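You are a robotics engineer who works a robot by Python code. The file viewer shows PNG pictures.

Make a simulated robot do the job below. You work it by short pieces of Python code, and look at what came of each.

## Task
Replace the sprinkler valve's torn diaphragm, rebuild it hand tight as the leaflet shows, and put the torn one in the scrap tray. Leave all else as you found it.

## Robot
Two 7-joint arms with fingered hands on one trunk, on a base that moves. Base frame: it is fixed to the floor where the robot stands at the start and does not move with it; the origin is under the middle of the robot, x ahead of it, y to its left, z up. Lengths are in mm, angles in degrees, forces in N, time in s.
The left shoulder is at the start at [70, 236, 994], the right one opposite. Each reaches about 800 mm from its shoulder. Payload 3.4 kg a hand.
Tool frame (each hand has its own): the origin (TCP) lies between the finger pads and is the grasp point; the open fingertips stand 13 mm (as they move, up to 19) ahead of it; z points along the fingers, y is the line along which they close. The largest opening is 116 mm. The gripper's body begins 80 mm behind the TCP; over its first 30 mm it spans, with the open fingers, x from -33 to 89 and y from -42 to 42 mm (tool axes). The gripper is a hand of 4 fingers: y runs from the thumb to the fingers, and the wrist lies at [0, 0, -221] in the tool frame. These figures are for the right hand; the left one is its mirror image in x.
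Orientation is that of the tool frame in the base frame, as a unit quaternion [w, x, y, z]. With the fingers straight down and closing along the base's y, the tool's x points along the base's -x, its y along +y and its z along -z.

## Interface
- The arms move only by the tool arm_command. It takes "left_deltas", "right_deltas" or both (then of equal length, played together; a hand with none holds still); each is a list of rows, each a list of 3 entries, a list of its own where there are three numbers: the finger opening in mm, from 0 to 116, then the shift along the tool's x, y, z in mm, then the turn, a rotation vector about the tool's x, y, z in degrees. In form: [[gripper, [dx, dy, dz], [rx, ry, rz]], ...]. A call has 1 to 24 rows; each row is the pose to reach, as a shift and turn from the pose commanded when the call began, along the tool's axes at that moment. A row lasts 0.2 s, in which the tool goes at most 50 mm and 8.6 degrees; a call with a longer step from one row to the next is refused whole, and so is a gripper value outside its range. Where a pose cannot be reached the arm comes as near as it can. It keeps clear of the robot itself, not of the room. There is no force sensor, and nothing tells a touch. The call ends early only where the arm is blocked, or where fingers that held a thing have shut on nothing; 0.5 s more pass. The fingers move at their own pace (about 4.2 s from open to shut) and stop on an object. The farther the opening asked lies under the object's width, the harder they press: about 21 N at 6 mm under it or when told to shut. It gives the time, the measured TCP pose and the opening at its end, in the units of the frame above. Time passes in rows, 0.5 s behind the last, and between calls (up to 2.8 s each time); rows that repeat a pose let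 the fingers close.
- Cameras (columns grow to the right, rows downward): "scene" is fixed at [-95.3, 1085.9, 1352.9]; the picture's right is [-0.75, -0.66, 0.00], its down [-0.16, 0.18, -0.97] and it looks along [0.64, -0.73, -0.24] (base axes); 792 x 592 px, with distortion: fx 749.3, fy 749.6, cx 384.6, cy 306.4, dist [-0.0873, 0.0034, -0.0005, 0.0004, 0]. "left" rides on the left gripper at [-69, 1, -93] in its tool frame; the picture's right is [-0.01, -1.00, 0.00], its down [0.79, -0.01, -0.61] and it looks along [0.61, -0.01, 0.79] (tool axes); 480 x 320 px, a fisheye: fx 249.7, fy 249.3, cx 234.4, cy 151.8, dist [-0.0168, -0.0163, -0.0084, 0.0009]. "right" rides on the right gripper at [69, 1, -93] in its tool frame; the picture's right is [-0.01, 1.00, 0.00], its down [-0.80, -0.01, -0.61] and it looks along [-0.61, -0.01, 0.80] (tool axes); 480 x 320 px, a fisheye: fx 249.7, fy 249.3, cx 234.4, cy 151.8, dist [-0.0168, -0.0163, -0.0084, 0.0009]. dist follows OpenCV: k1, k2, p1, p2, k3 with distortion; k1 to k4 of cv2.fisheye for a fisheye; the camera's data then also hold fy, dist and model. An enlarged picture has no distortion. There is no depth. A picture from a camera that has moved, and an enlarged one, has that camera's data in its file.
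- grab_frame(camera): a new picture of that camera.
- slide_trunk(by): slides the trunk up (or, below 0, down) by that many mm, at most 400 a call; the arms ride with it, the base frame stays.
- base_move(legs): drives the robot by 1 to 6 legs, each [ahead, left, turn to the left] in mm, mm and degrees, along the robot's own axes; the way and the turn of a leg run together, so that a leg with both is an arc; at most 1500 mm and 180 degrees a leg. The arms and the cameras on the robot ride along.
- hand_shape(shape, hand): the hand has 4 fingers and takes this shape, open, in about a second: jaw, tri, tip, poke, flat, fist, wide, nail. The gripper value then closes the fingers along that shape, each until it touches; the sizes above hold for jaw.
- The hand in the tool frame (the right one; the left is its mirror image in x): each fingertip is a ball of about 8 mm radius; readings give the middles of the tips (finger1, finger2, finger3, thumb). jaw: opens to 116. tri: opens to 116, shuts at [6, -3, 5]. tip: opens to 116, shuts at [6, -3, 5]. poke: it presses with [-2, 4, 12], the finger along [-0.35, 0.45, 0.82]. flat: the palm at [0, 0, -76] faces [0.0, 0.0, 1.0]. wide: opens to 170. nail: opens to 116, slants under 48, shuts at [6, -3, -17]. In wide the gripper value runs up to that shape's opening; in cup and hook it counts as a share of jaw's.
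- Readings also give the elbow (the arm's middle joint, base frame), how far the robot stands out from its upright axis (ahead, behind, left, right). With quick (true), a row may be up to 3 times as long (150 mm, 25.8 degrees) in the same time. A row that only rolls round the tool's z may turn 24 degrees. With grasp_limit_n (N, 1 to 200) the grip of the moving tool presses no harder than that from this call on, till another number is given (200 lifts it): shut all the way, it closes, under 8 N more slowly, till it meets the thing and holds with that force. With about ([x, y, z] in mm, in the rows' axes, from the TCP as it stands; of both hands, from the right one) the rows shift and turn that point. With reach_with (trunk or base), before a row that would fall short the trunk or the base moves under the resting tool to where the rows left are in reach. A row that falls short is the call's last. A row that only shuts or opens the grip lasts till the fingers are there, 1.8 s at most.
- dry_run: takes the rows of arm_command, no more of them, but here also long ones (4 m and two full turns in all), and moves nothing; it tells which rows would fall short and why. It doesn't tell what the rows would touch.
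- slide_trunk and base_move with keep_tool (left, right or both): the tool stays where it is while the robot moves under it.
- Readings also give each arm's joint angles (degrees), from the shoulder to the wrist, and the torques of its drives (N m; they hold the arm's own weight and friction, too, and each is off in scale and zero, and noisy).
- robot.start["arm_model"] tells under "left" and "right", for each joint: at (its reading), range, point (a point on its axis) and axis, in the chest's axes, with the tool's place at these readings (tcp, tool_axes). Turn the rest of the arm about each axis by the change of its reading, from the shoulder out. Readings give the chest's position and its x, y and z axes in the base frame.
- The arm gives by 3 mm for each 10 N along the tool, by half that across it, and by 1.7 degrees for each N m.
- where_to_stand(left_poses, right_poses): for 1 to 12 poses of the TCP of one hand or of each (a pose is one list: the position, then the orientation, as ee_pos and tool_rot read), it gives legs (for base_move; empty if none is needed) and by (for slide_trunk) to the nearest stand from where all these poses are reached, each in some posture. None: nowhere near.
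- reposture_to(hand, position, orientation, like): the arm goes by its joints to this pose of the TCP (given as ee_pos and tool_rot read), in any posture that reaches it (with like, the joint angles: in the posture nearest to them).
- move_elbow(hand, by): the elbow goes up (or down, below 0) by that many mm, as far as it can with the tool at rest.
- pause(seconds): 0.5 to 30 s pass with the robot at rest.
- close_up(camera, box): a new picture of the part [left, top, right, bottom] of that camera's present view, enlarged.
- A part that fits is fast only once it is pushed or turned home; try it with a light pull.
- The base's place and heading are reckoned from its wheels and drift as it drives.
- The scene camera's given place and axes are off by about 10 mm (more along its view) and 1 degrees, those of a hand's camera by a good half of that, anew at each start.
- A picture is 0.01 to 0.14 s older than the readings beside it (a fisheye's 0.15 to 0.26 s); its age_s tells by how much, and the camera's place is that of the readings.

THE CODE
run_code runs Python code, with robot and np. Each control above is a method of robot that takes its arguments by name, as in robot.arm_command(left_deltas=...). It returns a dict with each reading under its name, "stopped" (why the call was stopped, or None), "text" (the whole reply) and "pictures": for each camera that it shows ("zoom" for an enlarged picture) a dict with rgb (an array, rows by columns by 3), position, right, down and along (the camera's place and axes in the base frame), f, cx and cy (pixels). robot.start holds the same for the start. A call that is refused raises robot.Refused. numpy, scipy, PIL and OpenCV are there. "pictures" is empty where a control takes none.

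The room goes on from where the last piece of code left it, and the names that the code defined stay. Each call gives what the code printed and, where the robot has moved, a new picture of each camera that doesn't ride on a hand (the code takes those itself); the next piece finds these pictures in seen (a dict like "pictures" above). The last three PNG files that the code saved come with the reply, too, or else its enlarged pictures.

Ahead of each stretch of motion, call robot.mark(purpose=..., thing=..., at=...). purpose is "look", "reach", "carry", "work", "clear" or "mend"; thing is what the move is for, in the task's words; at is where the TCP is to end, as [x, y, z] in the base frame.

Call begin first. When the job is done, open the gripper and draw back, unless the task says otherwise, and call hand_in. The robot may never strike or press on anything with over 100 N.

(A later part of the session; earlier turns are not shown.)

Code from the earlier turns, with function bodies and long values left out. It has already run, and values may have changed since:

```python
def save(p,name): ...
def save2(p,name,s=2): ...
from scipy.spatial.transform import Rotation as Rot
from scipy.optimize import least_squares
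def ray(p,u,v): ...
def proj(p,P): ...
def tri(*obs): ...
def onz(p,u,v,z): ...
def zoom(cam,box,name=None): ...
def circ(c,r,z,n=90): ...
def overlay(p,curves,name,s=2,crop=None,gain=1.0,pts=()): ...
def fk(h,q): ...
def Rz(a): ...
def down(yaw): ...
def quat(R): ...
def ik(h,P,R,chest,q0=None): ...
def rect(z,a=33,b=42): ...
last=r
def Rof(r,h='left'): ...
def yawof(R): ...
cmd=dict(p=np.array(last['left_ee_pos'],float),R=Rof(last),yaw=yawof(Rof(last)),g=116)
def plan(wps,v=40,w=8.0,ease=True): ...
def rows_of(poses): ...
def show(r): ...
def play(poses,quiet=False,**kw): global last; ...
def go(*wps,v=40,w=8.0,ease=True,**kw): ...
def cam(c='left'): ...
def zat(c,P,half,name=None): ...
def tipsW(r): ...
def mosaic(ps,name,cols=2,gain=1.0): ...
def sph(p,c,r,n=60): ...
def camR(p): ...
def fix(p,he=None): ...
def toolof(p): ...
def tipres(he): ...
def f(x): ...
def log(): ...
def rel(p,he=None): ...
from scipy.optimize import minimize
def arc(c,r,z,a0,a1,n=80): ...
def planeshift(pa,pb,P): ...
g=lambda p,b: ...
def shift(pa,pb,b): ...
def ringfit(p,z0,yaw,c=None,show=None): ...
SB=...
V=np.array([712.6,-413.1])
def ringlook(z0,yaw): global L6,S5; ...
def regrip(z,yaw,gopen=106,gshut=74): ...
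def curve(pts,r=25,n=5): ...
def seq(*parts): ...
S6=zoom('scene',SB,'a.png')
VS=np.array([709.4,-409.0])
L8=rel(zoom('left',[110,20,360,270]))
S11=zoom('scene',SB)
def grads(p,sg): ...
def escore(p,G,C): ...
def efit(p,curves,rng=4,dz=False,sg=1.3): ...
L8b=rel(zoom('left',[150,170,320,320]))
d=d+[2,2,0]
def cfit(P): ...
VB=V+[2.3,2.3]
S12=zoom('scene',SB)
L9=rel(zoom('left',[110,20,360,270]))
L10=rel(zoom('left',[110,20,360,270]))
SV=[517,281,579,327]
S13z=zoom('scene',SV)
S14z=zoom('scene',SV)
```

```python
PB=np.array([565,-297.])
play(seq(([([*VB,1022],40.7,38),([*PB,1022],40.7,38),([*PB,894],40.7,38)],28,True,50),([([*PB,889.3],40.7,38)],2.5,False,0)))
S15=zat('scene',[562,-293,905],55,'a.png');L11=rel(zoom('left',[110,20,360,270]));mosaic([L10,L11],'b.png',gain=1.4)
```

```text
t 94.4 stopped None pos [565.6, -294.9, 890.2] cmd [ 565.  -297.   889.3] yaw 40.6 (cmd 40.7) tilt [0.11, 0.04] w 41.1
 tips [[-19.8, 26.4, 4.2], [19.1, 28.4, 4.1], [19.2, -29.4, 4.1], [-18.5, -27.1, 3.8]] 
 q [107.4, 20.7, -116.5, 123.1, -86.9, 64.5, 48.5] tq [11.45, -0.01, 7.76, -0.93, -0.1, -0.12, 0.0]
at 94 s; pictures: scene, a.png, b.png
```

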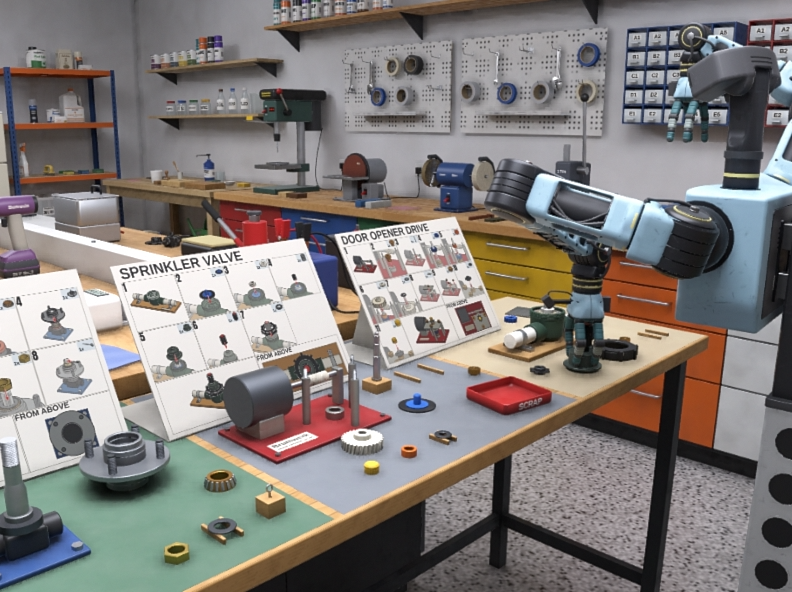

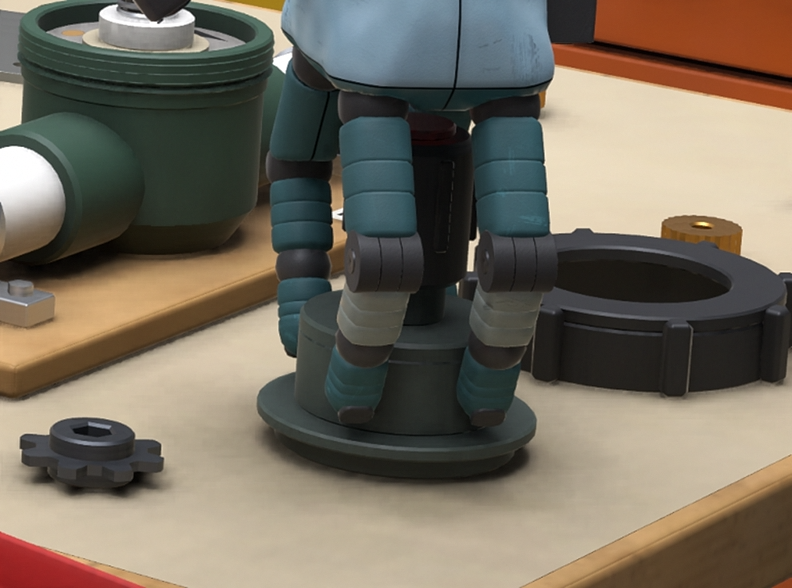

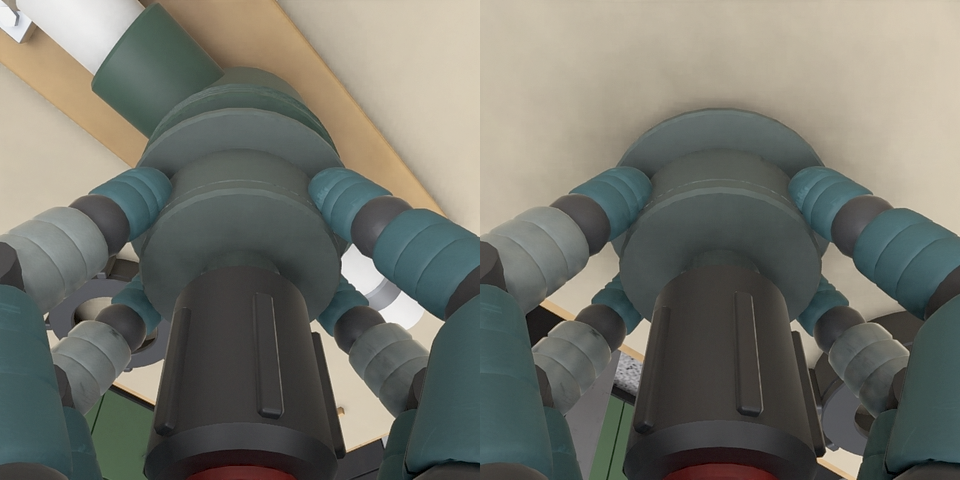

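```python
robot.mark(purpose='clear',thing='sprinkler valve bonnet',at=[*PB,1000])
play([(np.r_[PB,889.0],40.7,64)],quiet=True)
LBON=rel(zoom('left',[110,20,360,270]));S16=zat('scene',[562,-293,905],55);print('bonnet moved',shift(S15,S16,[255,385,330,460]))
robot.mark(purpose='reach',thing='valve spring',at=[*V,965])
YS=75.
P0=V+[1,1]-(down(YS)@[-4,-2,0])[:2]
play(seq(([([*PB,975],40.7,64),([*PB,1020],42,64),([*P0,1020],YS,64)],30,True,24)),quiet=True)
r=robot.hand_shape(shape='tri',hand='left');print(r['left_fingertips'],r['left_gripper_width'],r['left_ee_pos']);cmd['g']=116
ps=plan([([*P0,992],YS,40)],v=3.2);play(ps)
L12=rel(zoom('left',[130,30,340,240]));save2(L12,'a.png');S17=zoom('scene',SB,'b.png')
```

```text
bonnet moved (0.0, 3.0, 0.99)
[[-19.7, 65.0, 5.1], [19.0, 66.4, 4.9], [18.6, -65.0, 4.8], [-18.3, -64.8, 4.8]] 114.7 [708.4, -414.1, 1020.3]
t 102.2 stopped None pos [710.3, -412.5, 991.9] cmd [ 710.6 -415.4  992. ] yaw 74.9 (cmd 75.0) tilt [0.16, -0.02] w 40.3
 tips [[-18.8, 27.8, 4.1], [18.7, 28.8, 3.3], [18.7, -28.0, 4.1], [-18.0, -28.8, 4.9]] 
 q [109.0, -4.8, -107.1, 68.9, -65.5, 80.3, 53.4] tq [14.29, 3.42, 6.84, -1.91, -0.07, -0.15, 0.01]
at 102 s; pictures: scene, a.png, b.png
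```

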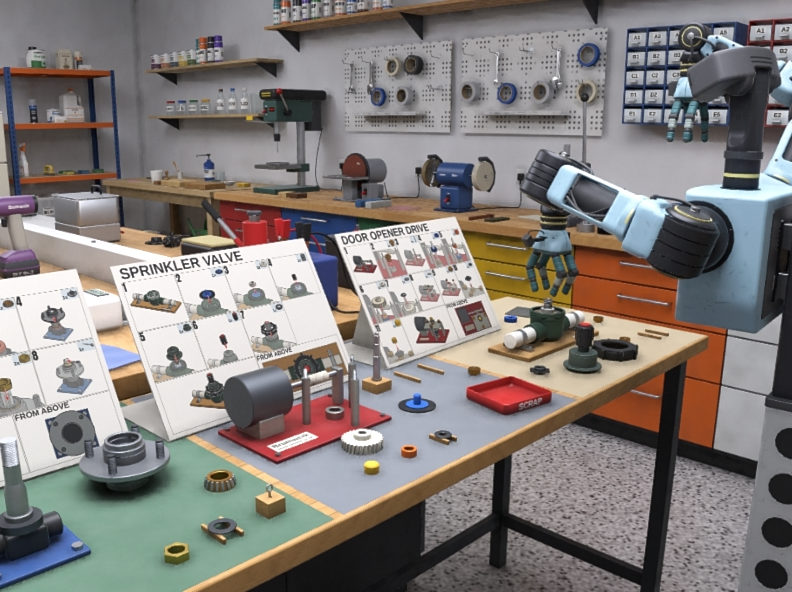

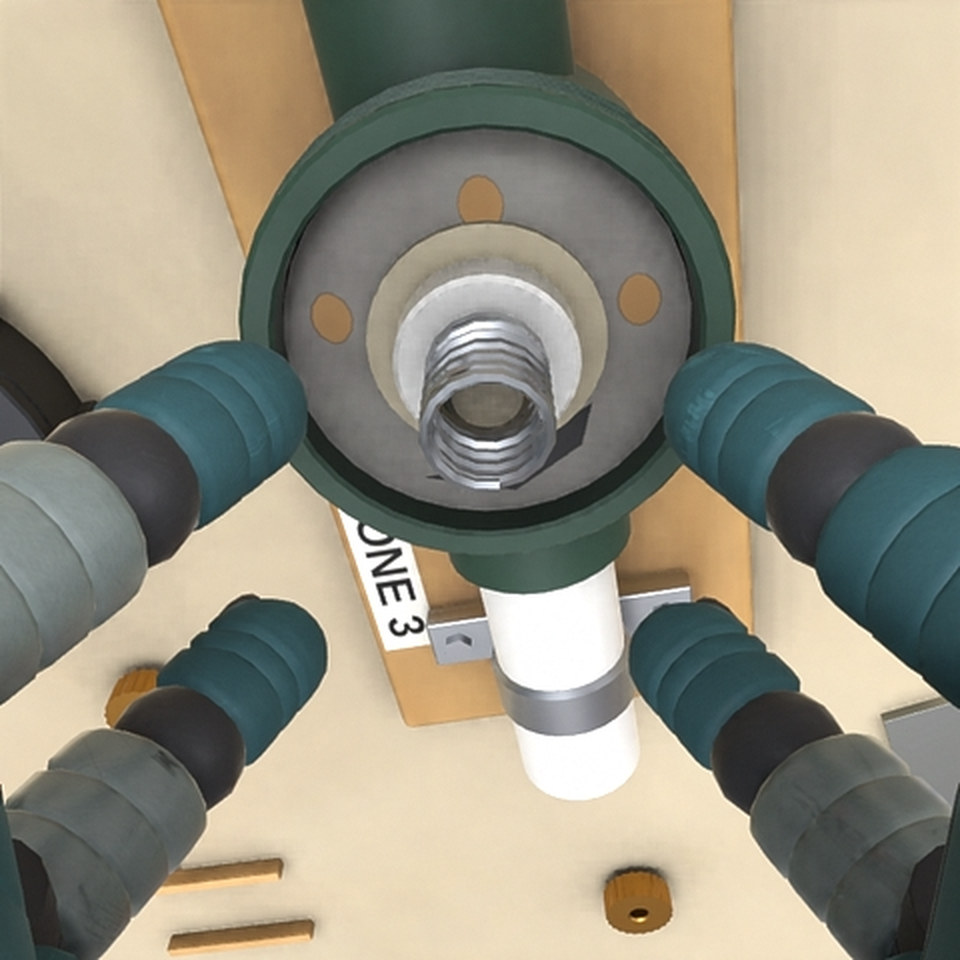

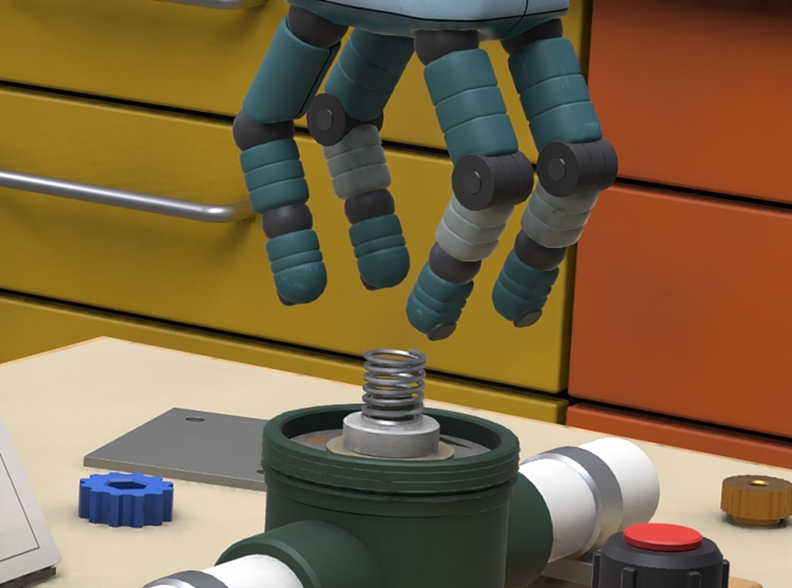

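```python
def rfit(p,c,r,z,a0=0,a1=360,rng=3,rr=1.5,sg=1.0):
    """circle at height z, free centre and radius"""
    G=grads(p,sg*1.6);F=lambda x,G:escore(p,G,arc(x[:2],x[2],z,a0,a1,100))
    gs=np.arange(-rng,rng+.01,.6)
    x0=np.array(max(([c[0]+a,c[1]+b,r+e] for a in gs for b in gs for e in np.arange(-rr,rr+.01,.5)),key=lambda x:F(x,G)));G=grads(p,sg)
    return minimize(lambda x:-F(x,G),x0,method='Nelder-Mead',options=dict(initial_simplex=np.r_[[x0],x0+.25*np.eye(3)],xatol=.01)).x
def pf(p,uv,z,s=2):return cfit([onz(p,(u+.5)/s-.5,(v+.5)/s-.5,z) for u,v in uv])
cs=[]
for n,uv,z in [('rim in',[(269,325),(490,126),(706,325),(490,531),(340,185),(640,180)],940.3),('plate',[(367,335),(488,223),(608,335),(400,260),(575,257)],936),('washer',[(393,360),(488,273),(582,360),(420,299),(556,299)],943.4),('spring',[(419,432),(488,375),(556,432),(488,490)],965)]:
    c=pf(L12,uv,z);x=rfit(L12,c,c[2],z,rng=.6,rr=.3,a0=YS-(180 if n in('rim in','spring') else 110),a1=YS+(180 if n in('rim in','spring') else 110));print(n,c.tolist(),x.round(2).tolist());cs.append(circ(x,x[2],z))
TW=cmd['p']+np.array([[-19,28.2,4.5],[19,28.2,4.5],[19,-28.2,4.5],[-19,-28.2,4.5]])@cmd['R'].T
overlay(L12,cs+[sph(L12,t,8) for t in TW],'a.png',gain=1.3)
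OFF=np.array([-3.0,4.3,0.4])
overlay(S17,[sph(S17,t+OFF,8) for t in TW]+[circ(V+OFF[:2],34.5,940.7),circ(V+OFF[:2],15,943.3),circ(V+OFF[:2],9.5,965.4)],'b.png',s=3,crop=[240,220,580,500],gain=1.5)
```

```text
rim in [712.52, -412.04, 34.65] [712.3, -411.62, 34.56]
plate [712.44, -412.05, 19.81] [712.23, -412.1, 19.82]
washer [712.35, -412.22, 15.0] [712.24, -412.25, 14.92]
spring [712.19, -412.63, 9.44] [712.82, -413.16, 9.09]
at 102 s; pictures: a.png, b.png
```

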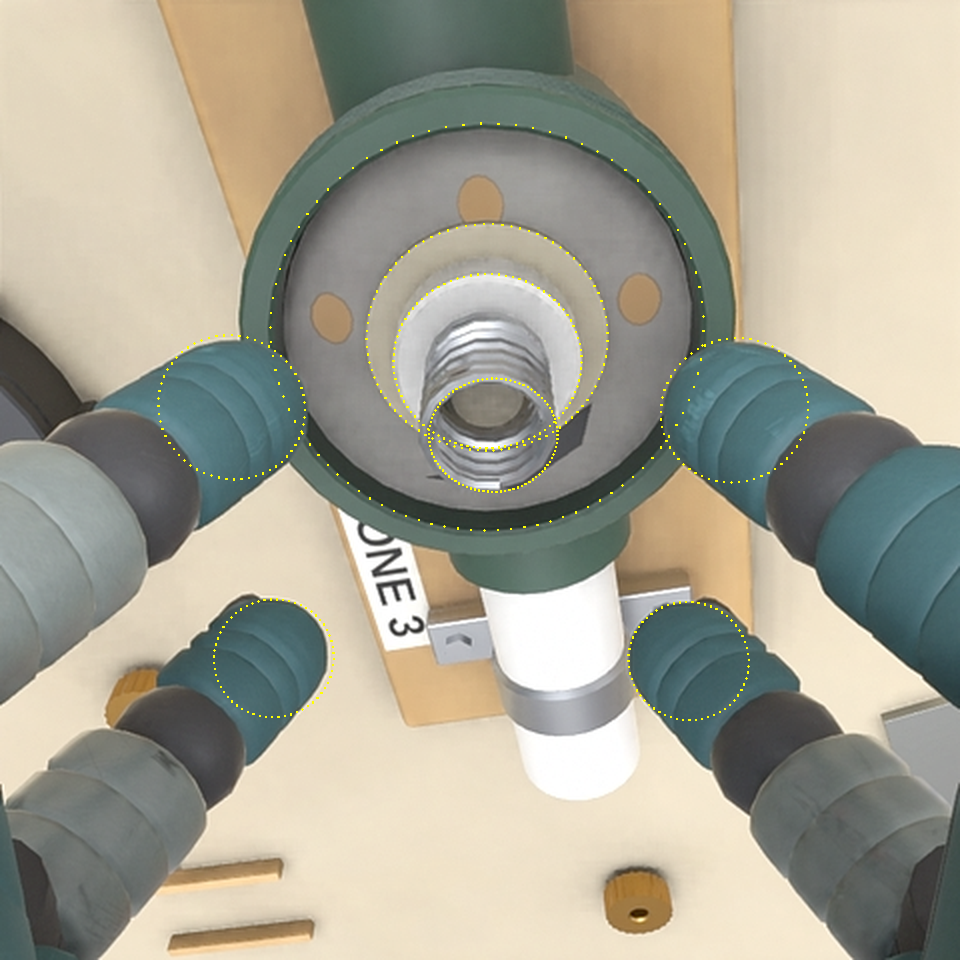

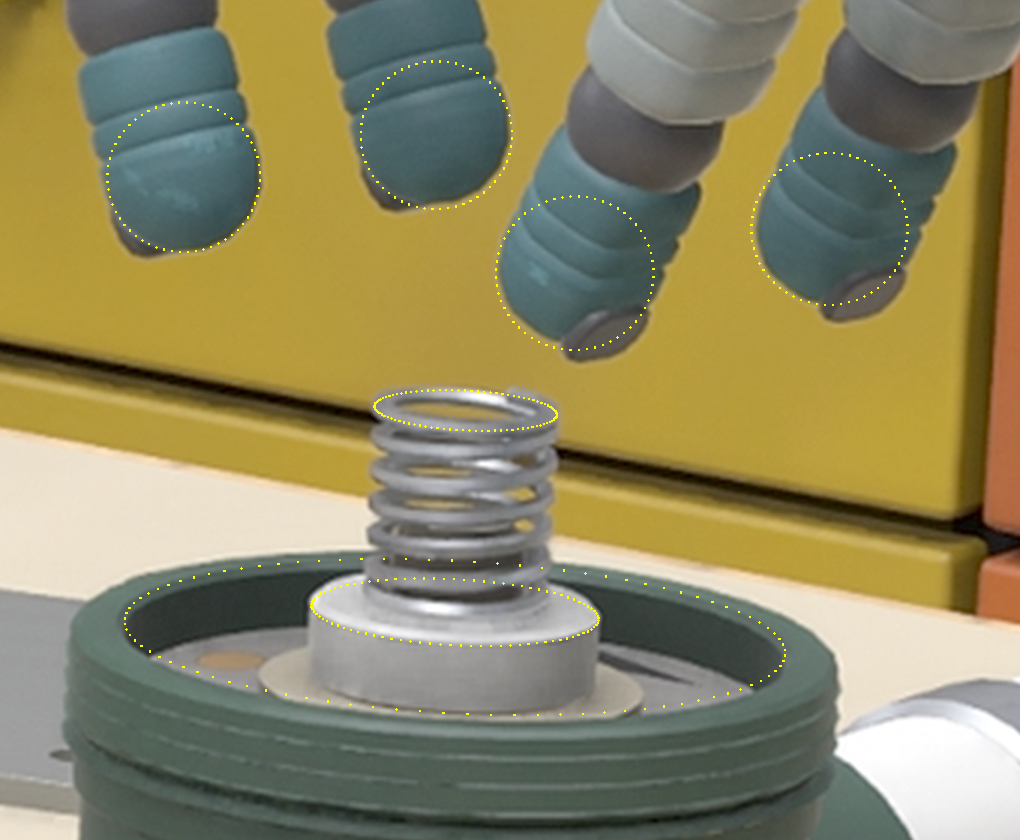

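```python
GP=np.array([-18.8,0,4.2]);GC=np.array([0,0,4.2])
def ori(yaw,tilt=0):return down(yaw)@Rot.from_euler('y',tilt,degrees=True).as_matrix()
cmd['tilt']=0.
def W(pt,yaw,g_,G=GP,tilt=0):
    return np.r_[np.array(pt,float)-ori(yaw,tilt)@G,yaw,tilt,g_]
def here():return np.r_[cmd['p'],cmd['yaw'],cmd['tilt'],cmd['g']]
def gp(G=GP):return cmd['p']+cmd['R']@G
def path(start,wps,v,r=0,ease=True,w=8.2):
    K=[start]+list(wps)
    if r and len(K)>2:
        out=[K[0]]
        for a,b,c in zip(K,K[1:],K[2:]):
            la=np.linalg.norm((a-b)[:3]);lc=np.linalg.norm((c-b)[:3]);rr=min(r,la*.5,lc*.5);A=b+(a-b)*rr/la;C=b+(c-b)*rr/lc
            for t in np.linspace(0,1,6):
                q=(1-t)**2*A+2*t*(1-t)*b+t*t*C;q[5]=b[5] if t<.5 else c[5];out.append(q)
        K=out+[K[-1]]
    K=np.array(K);D=np.diff(K,axis=0);s=np.r_[0,np.cumsum(np.maximum(np.maximum(np.linalg.norm(D[:,:3],axis=1)/v,np.linalg.norm(D[:,3:5],axis=1)/w),1e-6))];T=s[-1]
    if ease and T>1:
        n=int(np.ceil(T+1.4));wt=np.ones(n);wt[0]=.5;wt[-1]=.35;wt[-2]=min(wt[-2],.75)
    else:n=max(1,int(np.ceil(T)));wt=np.ones(n)
    out=[]
    for x in np.cumsum(wt)/wt.sum()*T:
        k=np.array([np.interp(x,s,K[:,j]) for j in range(6)]);k[5]=K[min(max(np.searchsorted(s,x-1e-9),1),len(K)-1),5];out.append(k)
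    return out
def rows2(ps):
    R0=cmd['R'];return [[float(k[5]),[float(x) for x in R0.T@(k[:3]-cmd['p'])],[float(x) for x in Rot.from_matrix(R0.T@ori(k[3],k[4])).as_rotvec(degrees=True)]] for k in ps]
def run(*parts,quiet=False,dry=False,**kw):
    """parts: (waypoints, mm per row[, corner radius[, ease]])"""
    global last
    ps=[];st=here()
    for pt in parts:ps+=path(st,*pt);st=ps[-1]
    if dry:
        idx=np.unique(np.linspace(0,len(ps)-1,min(24,len(ps))).round().astype(int));print(len(ps),robot.dry_run(left_deltas=rows2([ps[i] for i in idx]))['text']);return
    while ps:
        n=min(24,len(ps))
        while abs(ps[n-1][3]-cmd['yaw'])>178:n-=1
        ch,ps=ps[:n],ps[n:];r=robot.arm_command(left_deltas=rows2(ch),**kw);last=r;k=ch[-1]
        cmd.update(p=k[:3].copy(),yaw=k[3],tilt=k[4],R=ori(k[3],k[4]),g=k[5])
        if r['stopped']:print(r['text']);raise RuntimeError('stopped')
    if not quiet:show(r)
    return r
print('tilt check, idle pair higher by',(ori(0,12)@[38,0,0])[2])
V2=np.array([712.3,-412.4])
run(([W([*V2,975],YS,30),W([*V2,958.5],YS,30)],8,6))
LB_=[165,35,300,170]
L13=rel(zoom('left',LB_));overlay(L13,[circ(V2,9.5,965),circ(V2,15,943.4),circ(V2,34.5,940.3)],'a.png',gain=1.2)
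S18=zoom('scene',SV,'b.png')
```

```text
tilt check, idle pair higher by 7.900644251074854
t 104.1 stopped None pos [705.5, -428.6, 963.4] cmd [ 707.4 -430.6  962.7] yaw 74.9 (cmd 75.0) tilt [0.09, 0.07] w 29.1
 tips [[-19.6, 22.9, 5.0], [18.9, 23.1, 4.2], [19.2, -23.6, 5.1], [-17.3, -22.7, 4.8]] 
 q [105.8, -8.2, -108.7, 66.4, -67.0, 77.9, 54.2] tq [14.93, 3.04, 6.9, -1.98, -0.06, -0.14, 0.01]
at 104 s; pictures: scene, a.png, b.png
```

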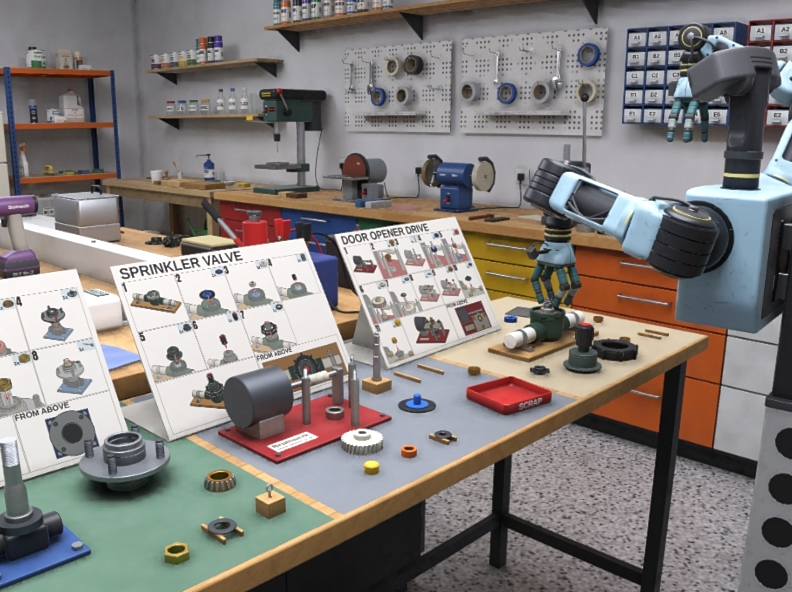

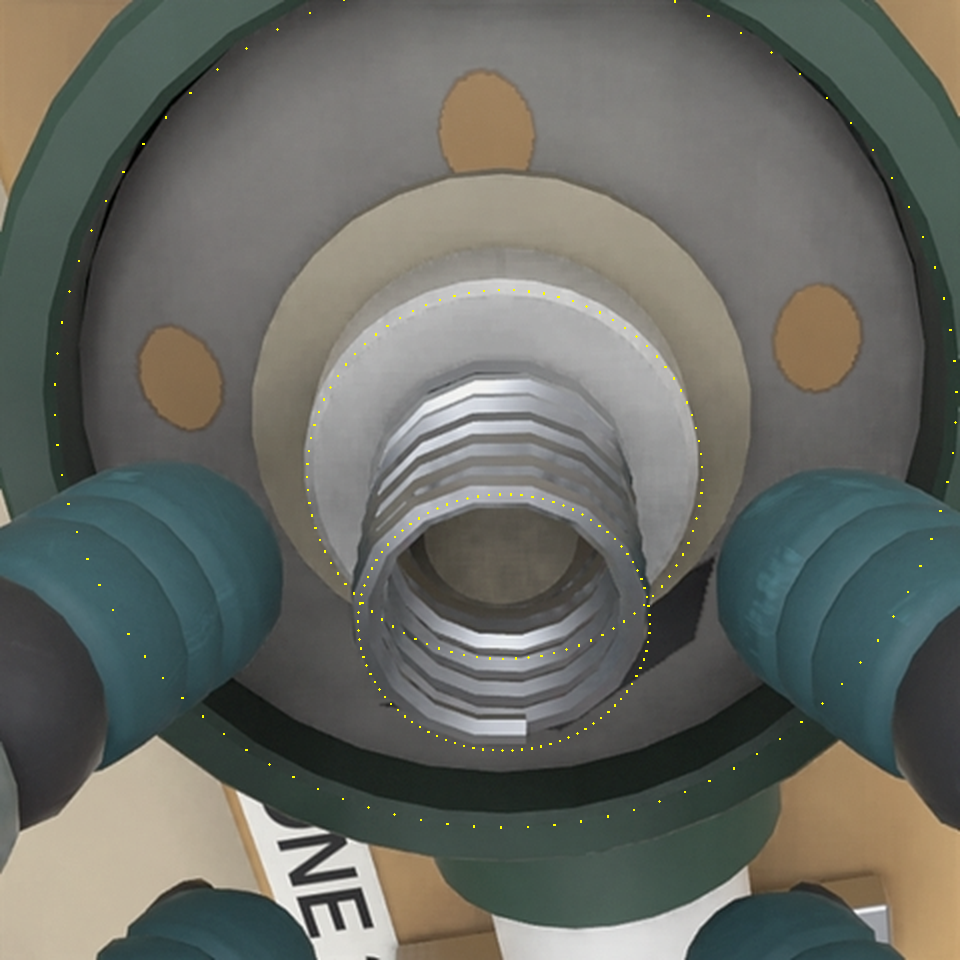

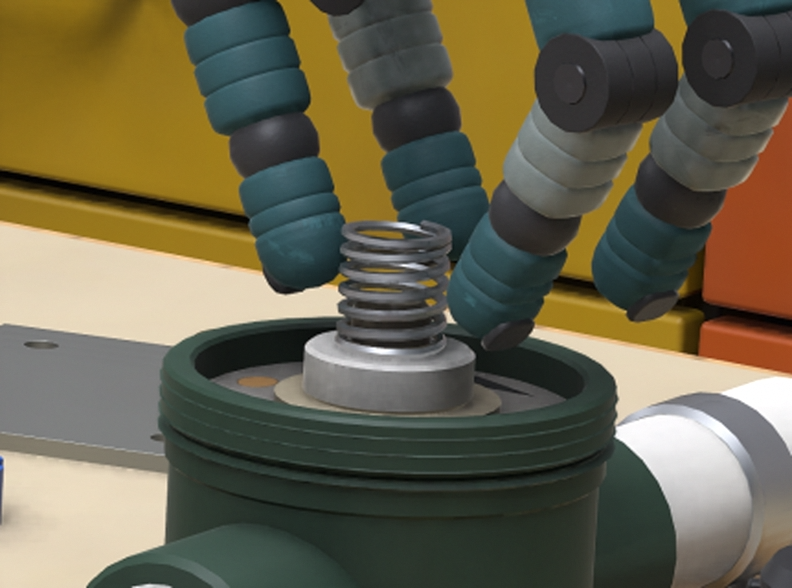

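```python
V2=V2+(Rz(YS)@[0.6,0.1,0])[:2]
run(([W([*V2,958.5],YS,26)],8),([W([*V2,958.5],YS,12)],8),grasp_limit_n=9)
L14=rel(zoom('left',LB_));S19=zoom('scene',SV)
PS=np.array([775,-200.])
robot.mark(purpose='carry',thing='valve spring',at=[*PS,880])
run(([W([*V2,985],YS,12)],5))
L15=rel(zoom('left',LB_));S20=zoom('scene',SV);mosaic([L14,L15],'a.png');mosaic([S19,S20],'b.png',gain=1.3)
```

```text
t 105.5 stopped None pos [706.1, -428.3, 963.6] cmd [ 707.5 -430.   962.7] yaw 74.9 (cmd 75.0) tilt [0.16, -0.02] w 15.4
 tips [[-18.9, 15.3, 3.8], [19.6, 7.0, 1.4], [18.2, -6.3, 0.5], [-18.3, -14.7, 3.5]] 
 q [105.9, -8.0, -108.7, 66.6, -67.0, 77.9, 54.1] tq [14.18, 2.6, 7.2, -2.12, -0.02, 0.01, -0.01]
t 107.5 stopped None pos [706.8, -428.6, 989.8] cmd [ 707.5 -430.   989.2] yaw 74.9 (cmd 75.0) tilt [0.16, -0.02] w 15.4
 tips [[-18.9, 15.3, 3.8], [19.6, 7.0, 1.4], [18.2, -6.3, 0.5], [-18.3, -14.7, 3.5]] 
 q [108.2, -7.9, -106.7, 65.9, -65.6, 80.7, 53.6] tq [13.77, 2.27, 7.4, -2.3, 0.03, 0.13, -0.04]
at 107 s; pictures: scene, a.png, b.png
```

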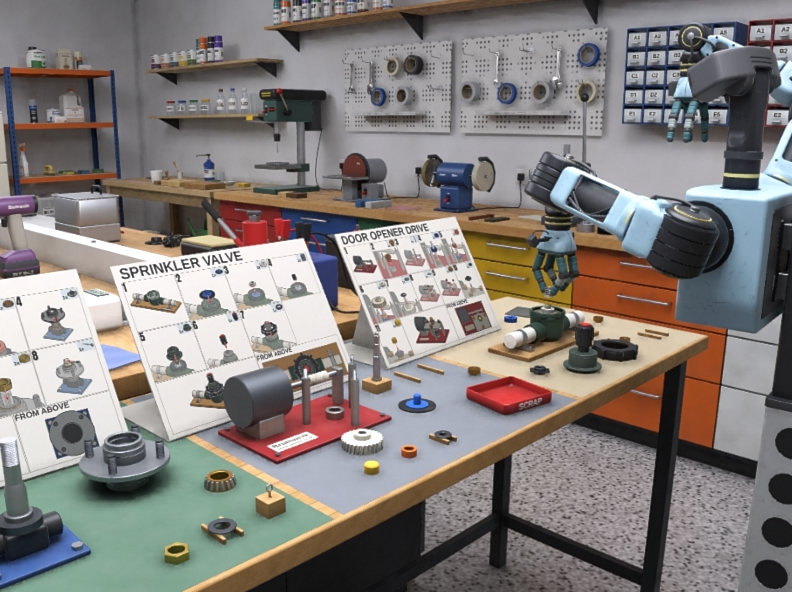

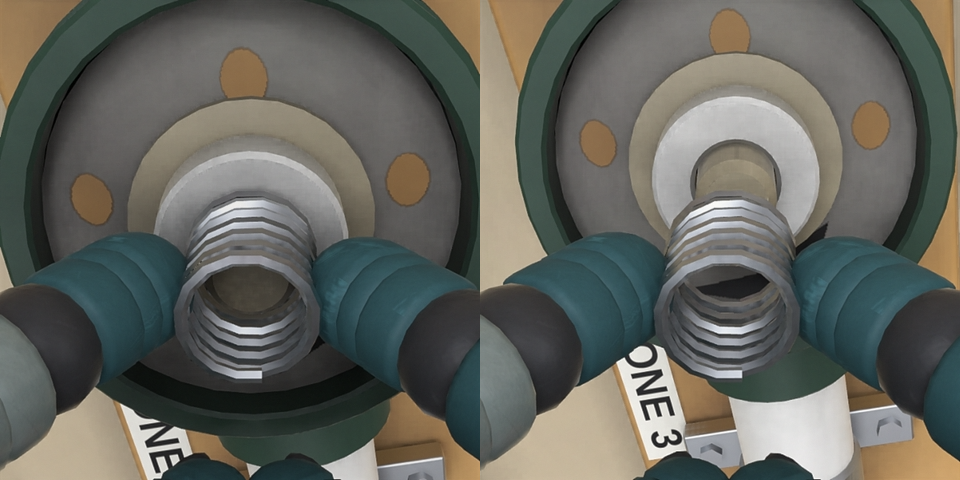

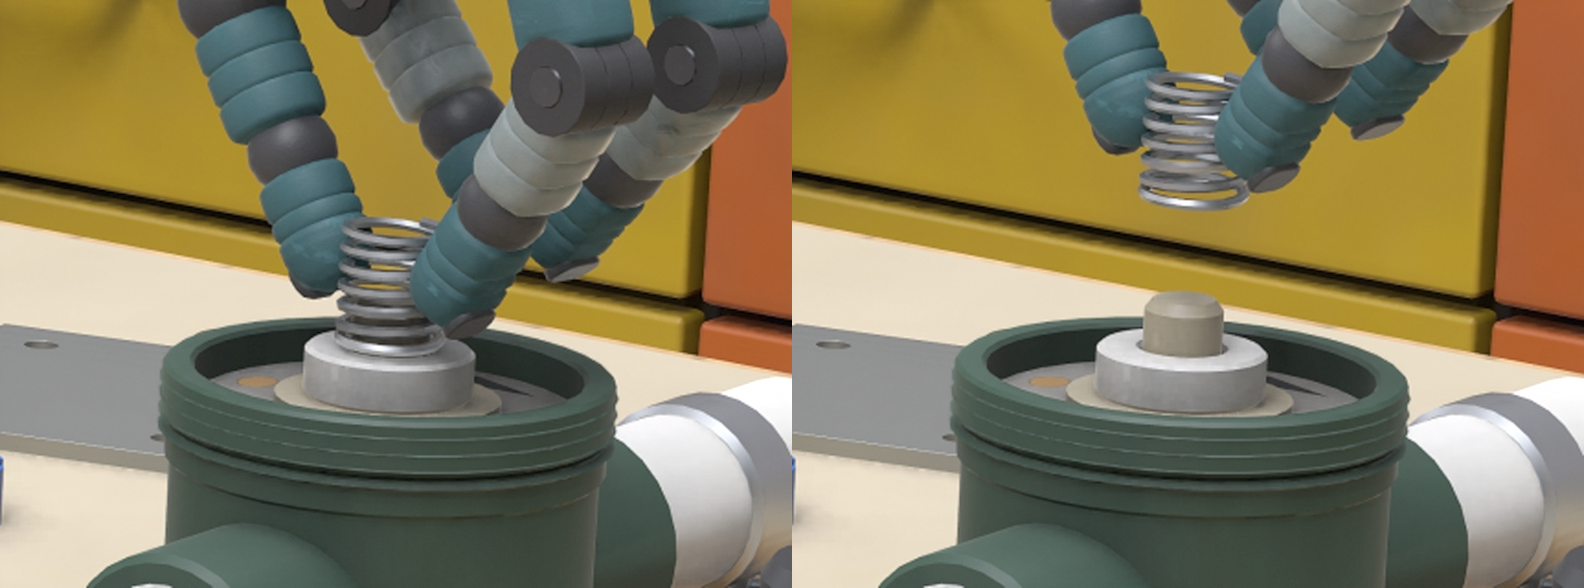

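```python
run(([W([*V2,992],YS,12),W([*PS,985],YS,12),W([*PS,880],YS,12)],30,45),([W([*PS,875.3],YS,12)],2.4,0,False))
L16=rel(zoom('left',LB_));S21=zat('scene',np.r_[PS,878]+OFF,28);mosaic([L15,L16],'a.png');mosaic([S21],'b.png',cols=1,gain=1.2)
```

```text
t 110.6 stopped None pos [768.9, -216.6, 881.0] cmd [ 770.1 -218.2  879.5] yaw 74.9 (cmd 75.0) tilt [0.16, -0.02] w 15.4
 tips [[-18.9, 15.3, 3.8], [19.6, 7.0, 1.4], [18.2, -6.3, 0.5], [-18.3, -14.7, 3.5]] 
 q [101.2, 23.3, -118.8, 81.9, -75.5, 67.9, 37.7] tq [15.41, 0.42, 7.39, -1.47, -0.09, -0.13, 0.01]
at 111 s; pictures: scene, a.png, b.png
```

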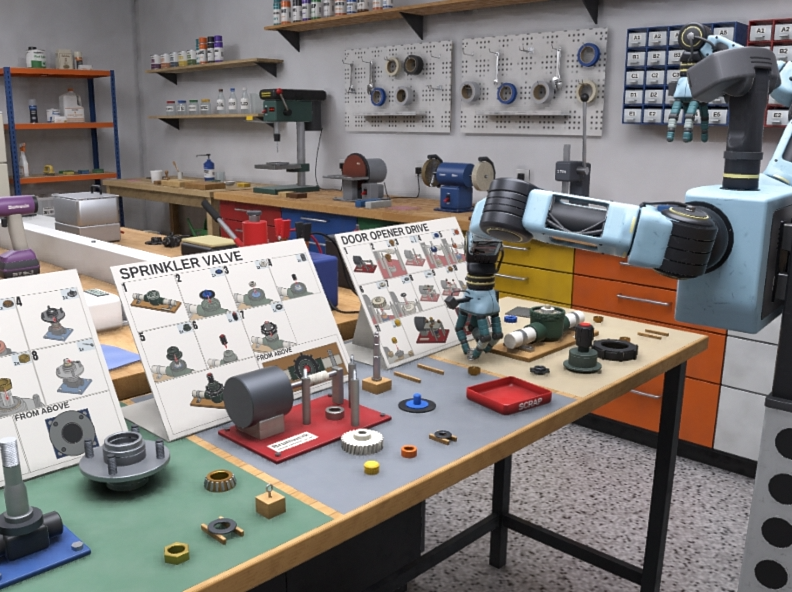

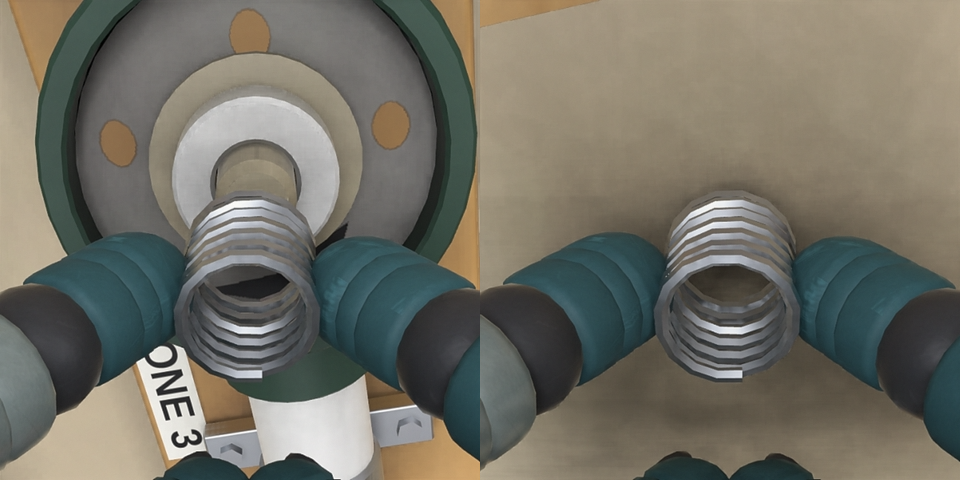

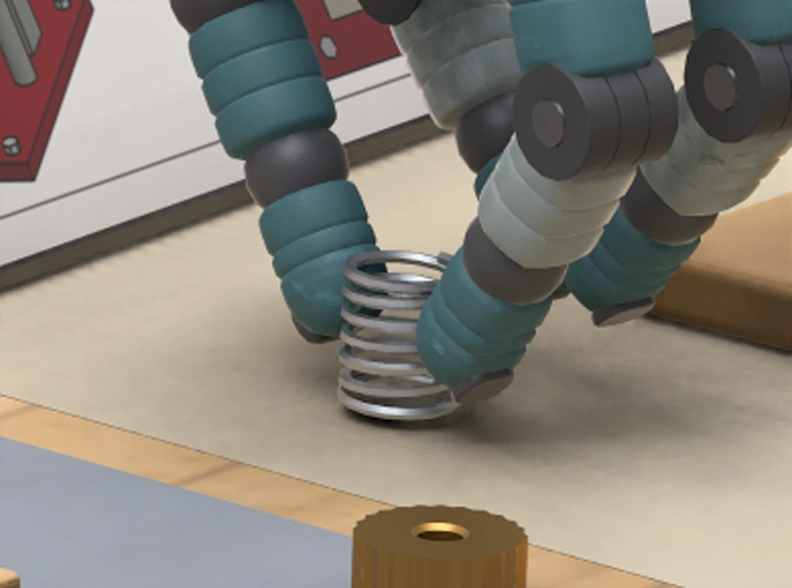

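```python
robot.mark(purpose='clear',thing='valve spring',at=[*PS,930])
run(([W([*PS,875.3],YS,28)],2),quiet=True)
LSP=rel(zoom('left',LB_));S22=zat('scene',np.r_[PS,878]+OFF,28)
robot.mark(purpose='reach',thing='valve washer',at=[*V2,948])
run(([W([*PS,900],YS,28)],12,0,False),([W([*PS,985],YS,22),W([*V2,985],YS,22,GC),W([*V2,956],YS,22,GC)],26,30))
LW_=[150,45,315,210]
L17=rel(zoom('left',LW_));S23=zoom('scene',SV);mosaic([S22,S23],'b.png',gain=1.3)
def valvefit(p,c,extra=(),yaw=None,rng=3):
    y=cmd['yaw'] if yaw is None else yaw
    cs=[arc(c,34.6,940.3,y-60,y+60),arc(c,34.6,940.3,y+150,y+210,40)]+list(extra);d=efit(p,cs,rng=rng);return d,[k+d for k in cs]
d,cs=valvefit(L17,V2,[arc(V2,19.85,936,YS-100,YS+100),circ(V2,14.95,943.3)]);print(d.round(2).tolist());overlay(L17,cs+[circ(V2,34.6,940.3)+d],'a.png',gain=1.2)
```

```text
t 115.8 stopped None pos [709.0, -409.4, 962.5] cmd [ 712.4 -411.8  960.2] yaw 74.9 (cmd 75.0) tilt [0.09, 0.07] w 20.8
 tips [[-19.1, 18.9, 5.0], [19.9, 18.5, 5.0], [18.6, -19.0, 4.7], [-17.2, -18.5, 4.5]] 
 q [106.5, -4.5, -109.4, 70.3, -67.1, 77.0, 53.9] tq [14.12, 2.99, 7.26, -2.03, -0.07, -0.15, 0.02]
[1.34, 0.51, 0.0]
at 116 s; pictures: scene, b.png, a.png
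```

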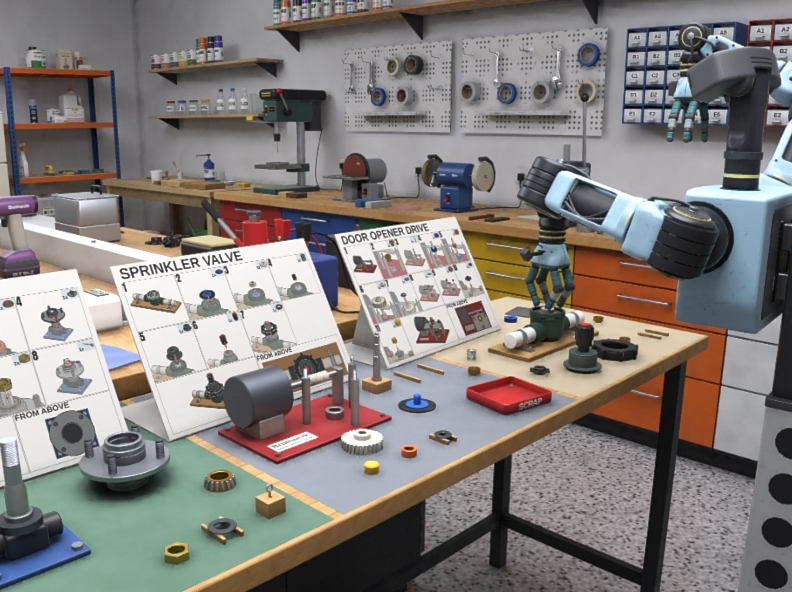

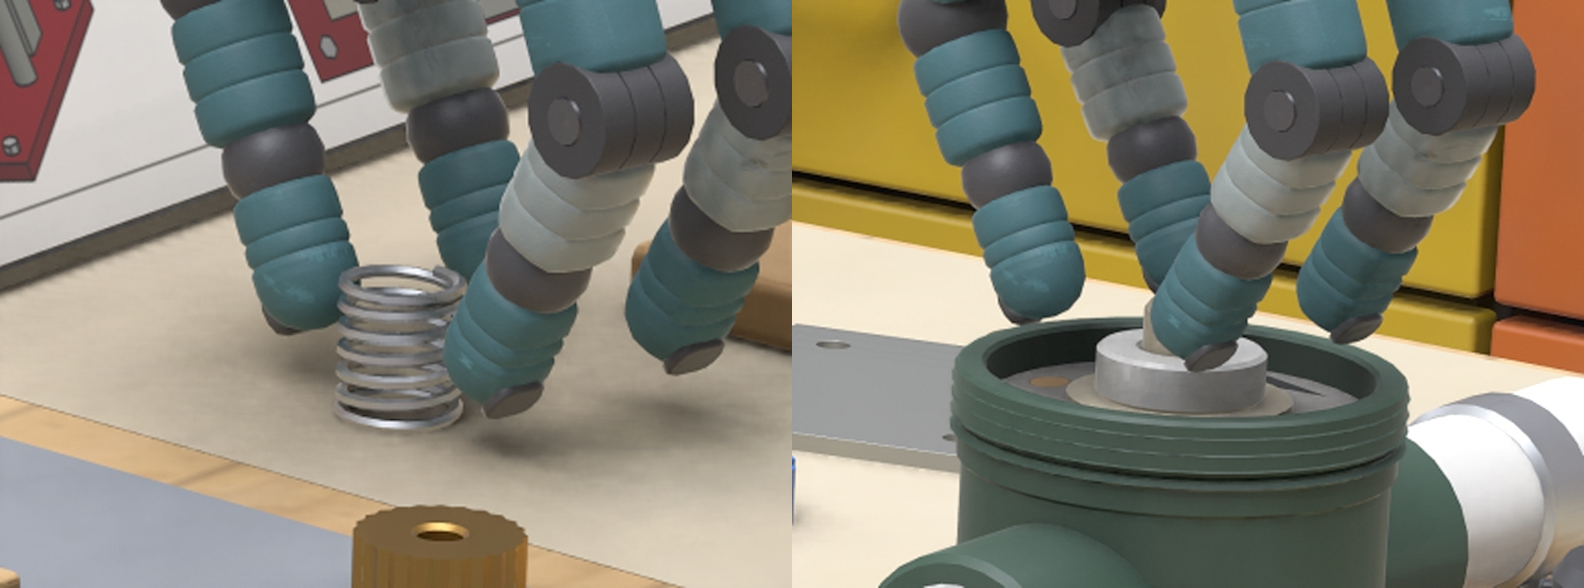

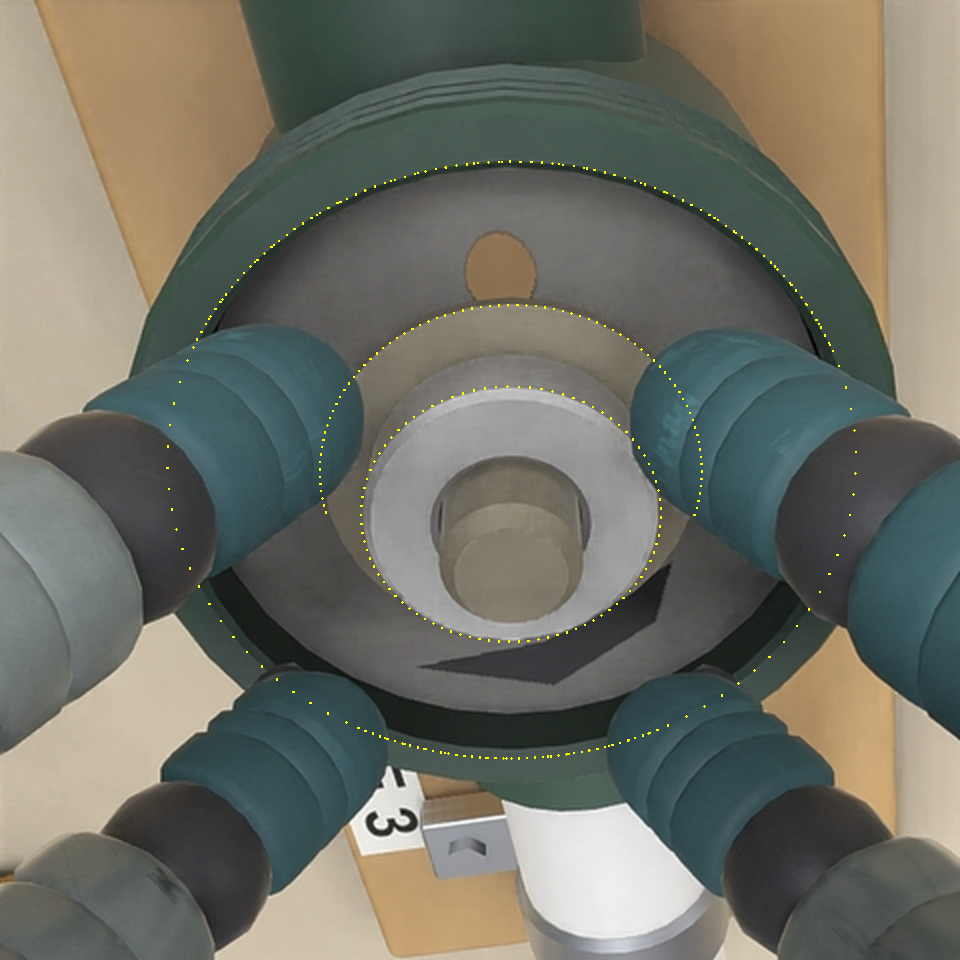

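```python
def valvefit(p,c,extra=(),yaw=None,rng=3,dz=True):
    y=cmd['yaw'] if yaw is None else yaw
    cs=[arc(c,34.6,940.3,y-60,y+60),arc(c,34.6,940.3,y+150,y+210,60)]+list(extra);d=efit(p,cs,rng=rng,dz=dz);return d,[k+d for k in cs]
ex=lambda c:[arc(c,19.85,936,YS-100,YS+100),circ(c,14.95,943.3)]
print('L12',valvefit(L12,V2,[arc(V2,19.85,936,YS-100,YS+100),arc(V2,14.95,943.3,YS-100,YS+100)])[0].round(2).tolist())
d,cs=valvefit(L17,V2,ex(V2));print(d.round(2).tolist());overlay(L17,cs+[circ(V2,34.6,940.3)+d],'a.png',gain=1.2)
VS=V+OFF[:2]+[0.1,0.05]
def tips_scene(d,c,y,z=4.5):
    T=cmd['p']+np.array([[-19,y,z],[19,y,z],[19,-y,z],[-18.5,-y,z]])@cmd['R'].T
    return T-d-np.r_[c,0]+np.r_[VS,0.4]
overlay(S23,[sph(S23,t,8) for t in tips_scene(d,V2,18.7)]+[circ(VS,34.6,940.7)],'b.png',gain=1.4)
```

```text
L12 [-0.06, -0.09, -0.07]
[0.9, -1.04, -3.28]
at 116 s; pictures: a.png, b.png
```

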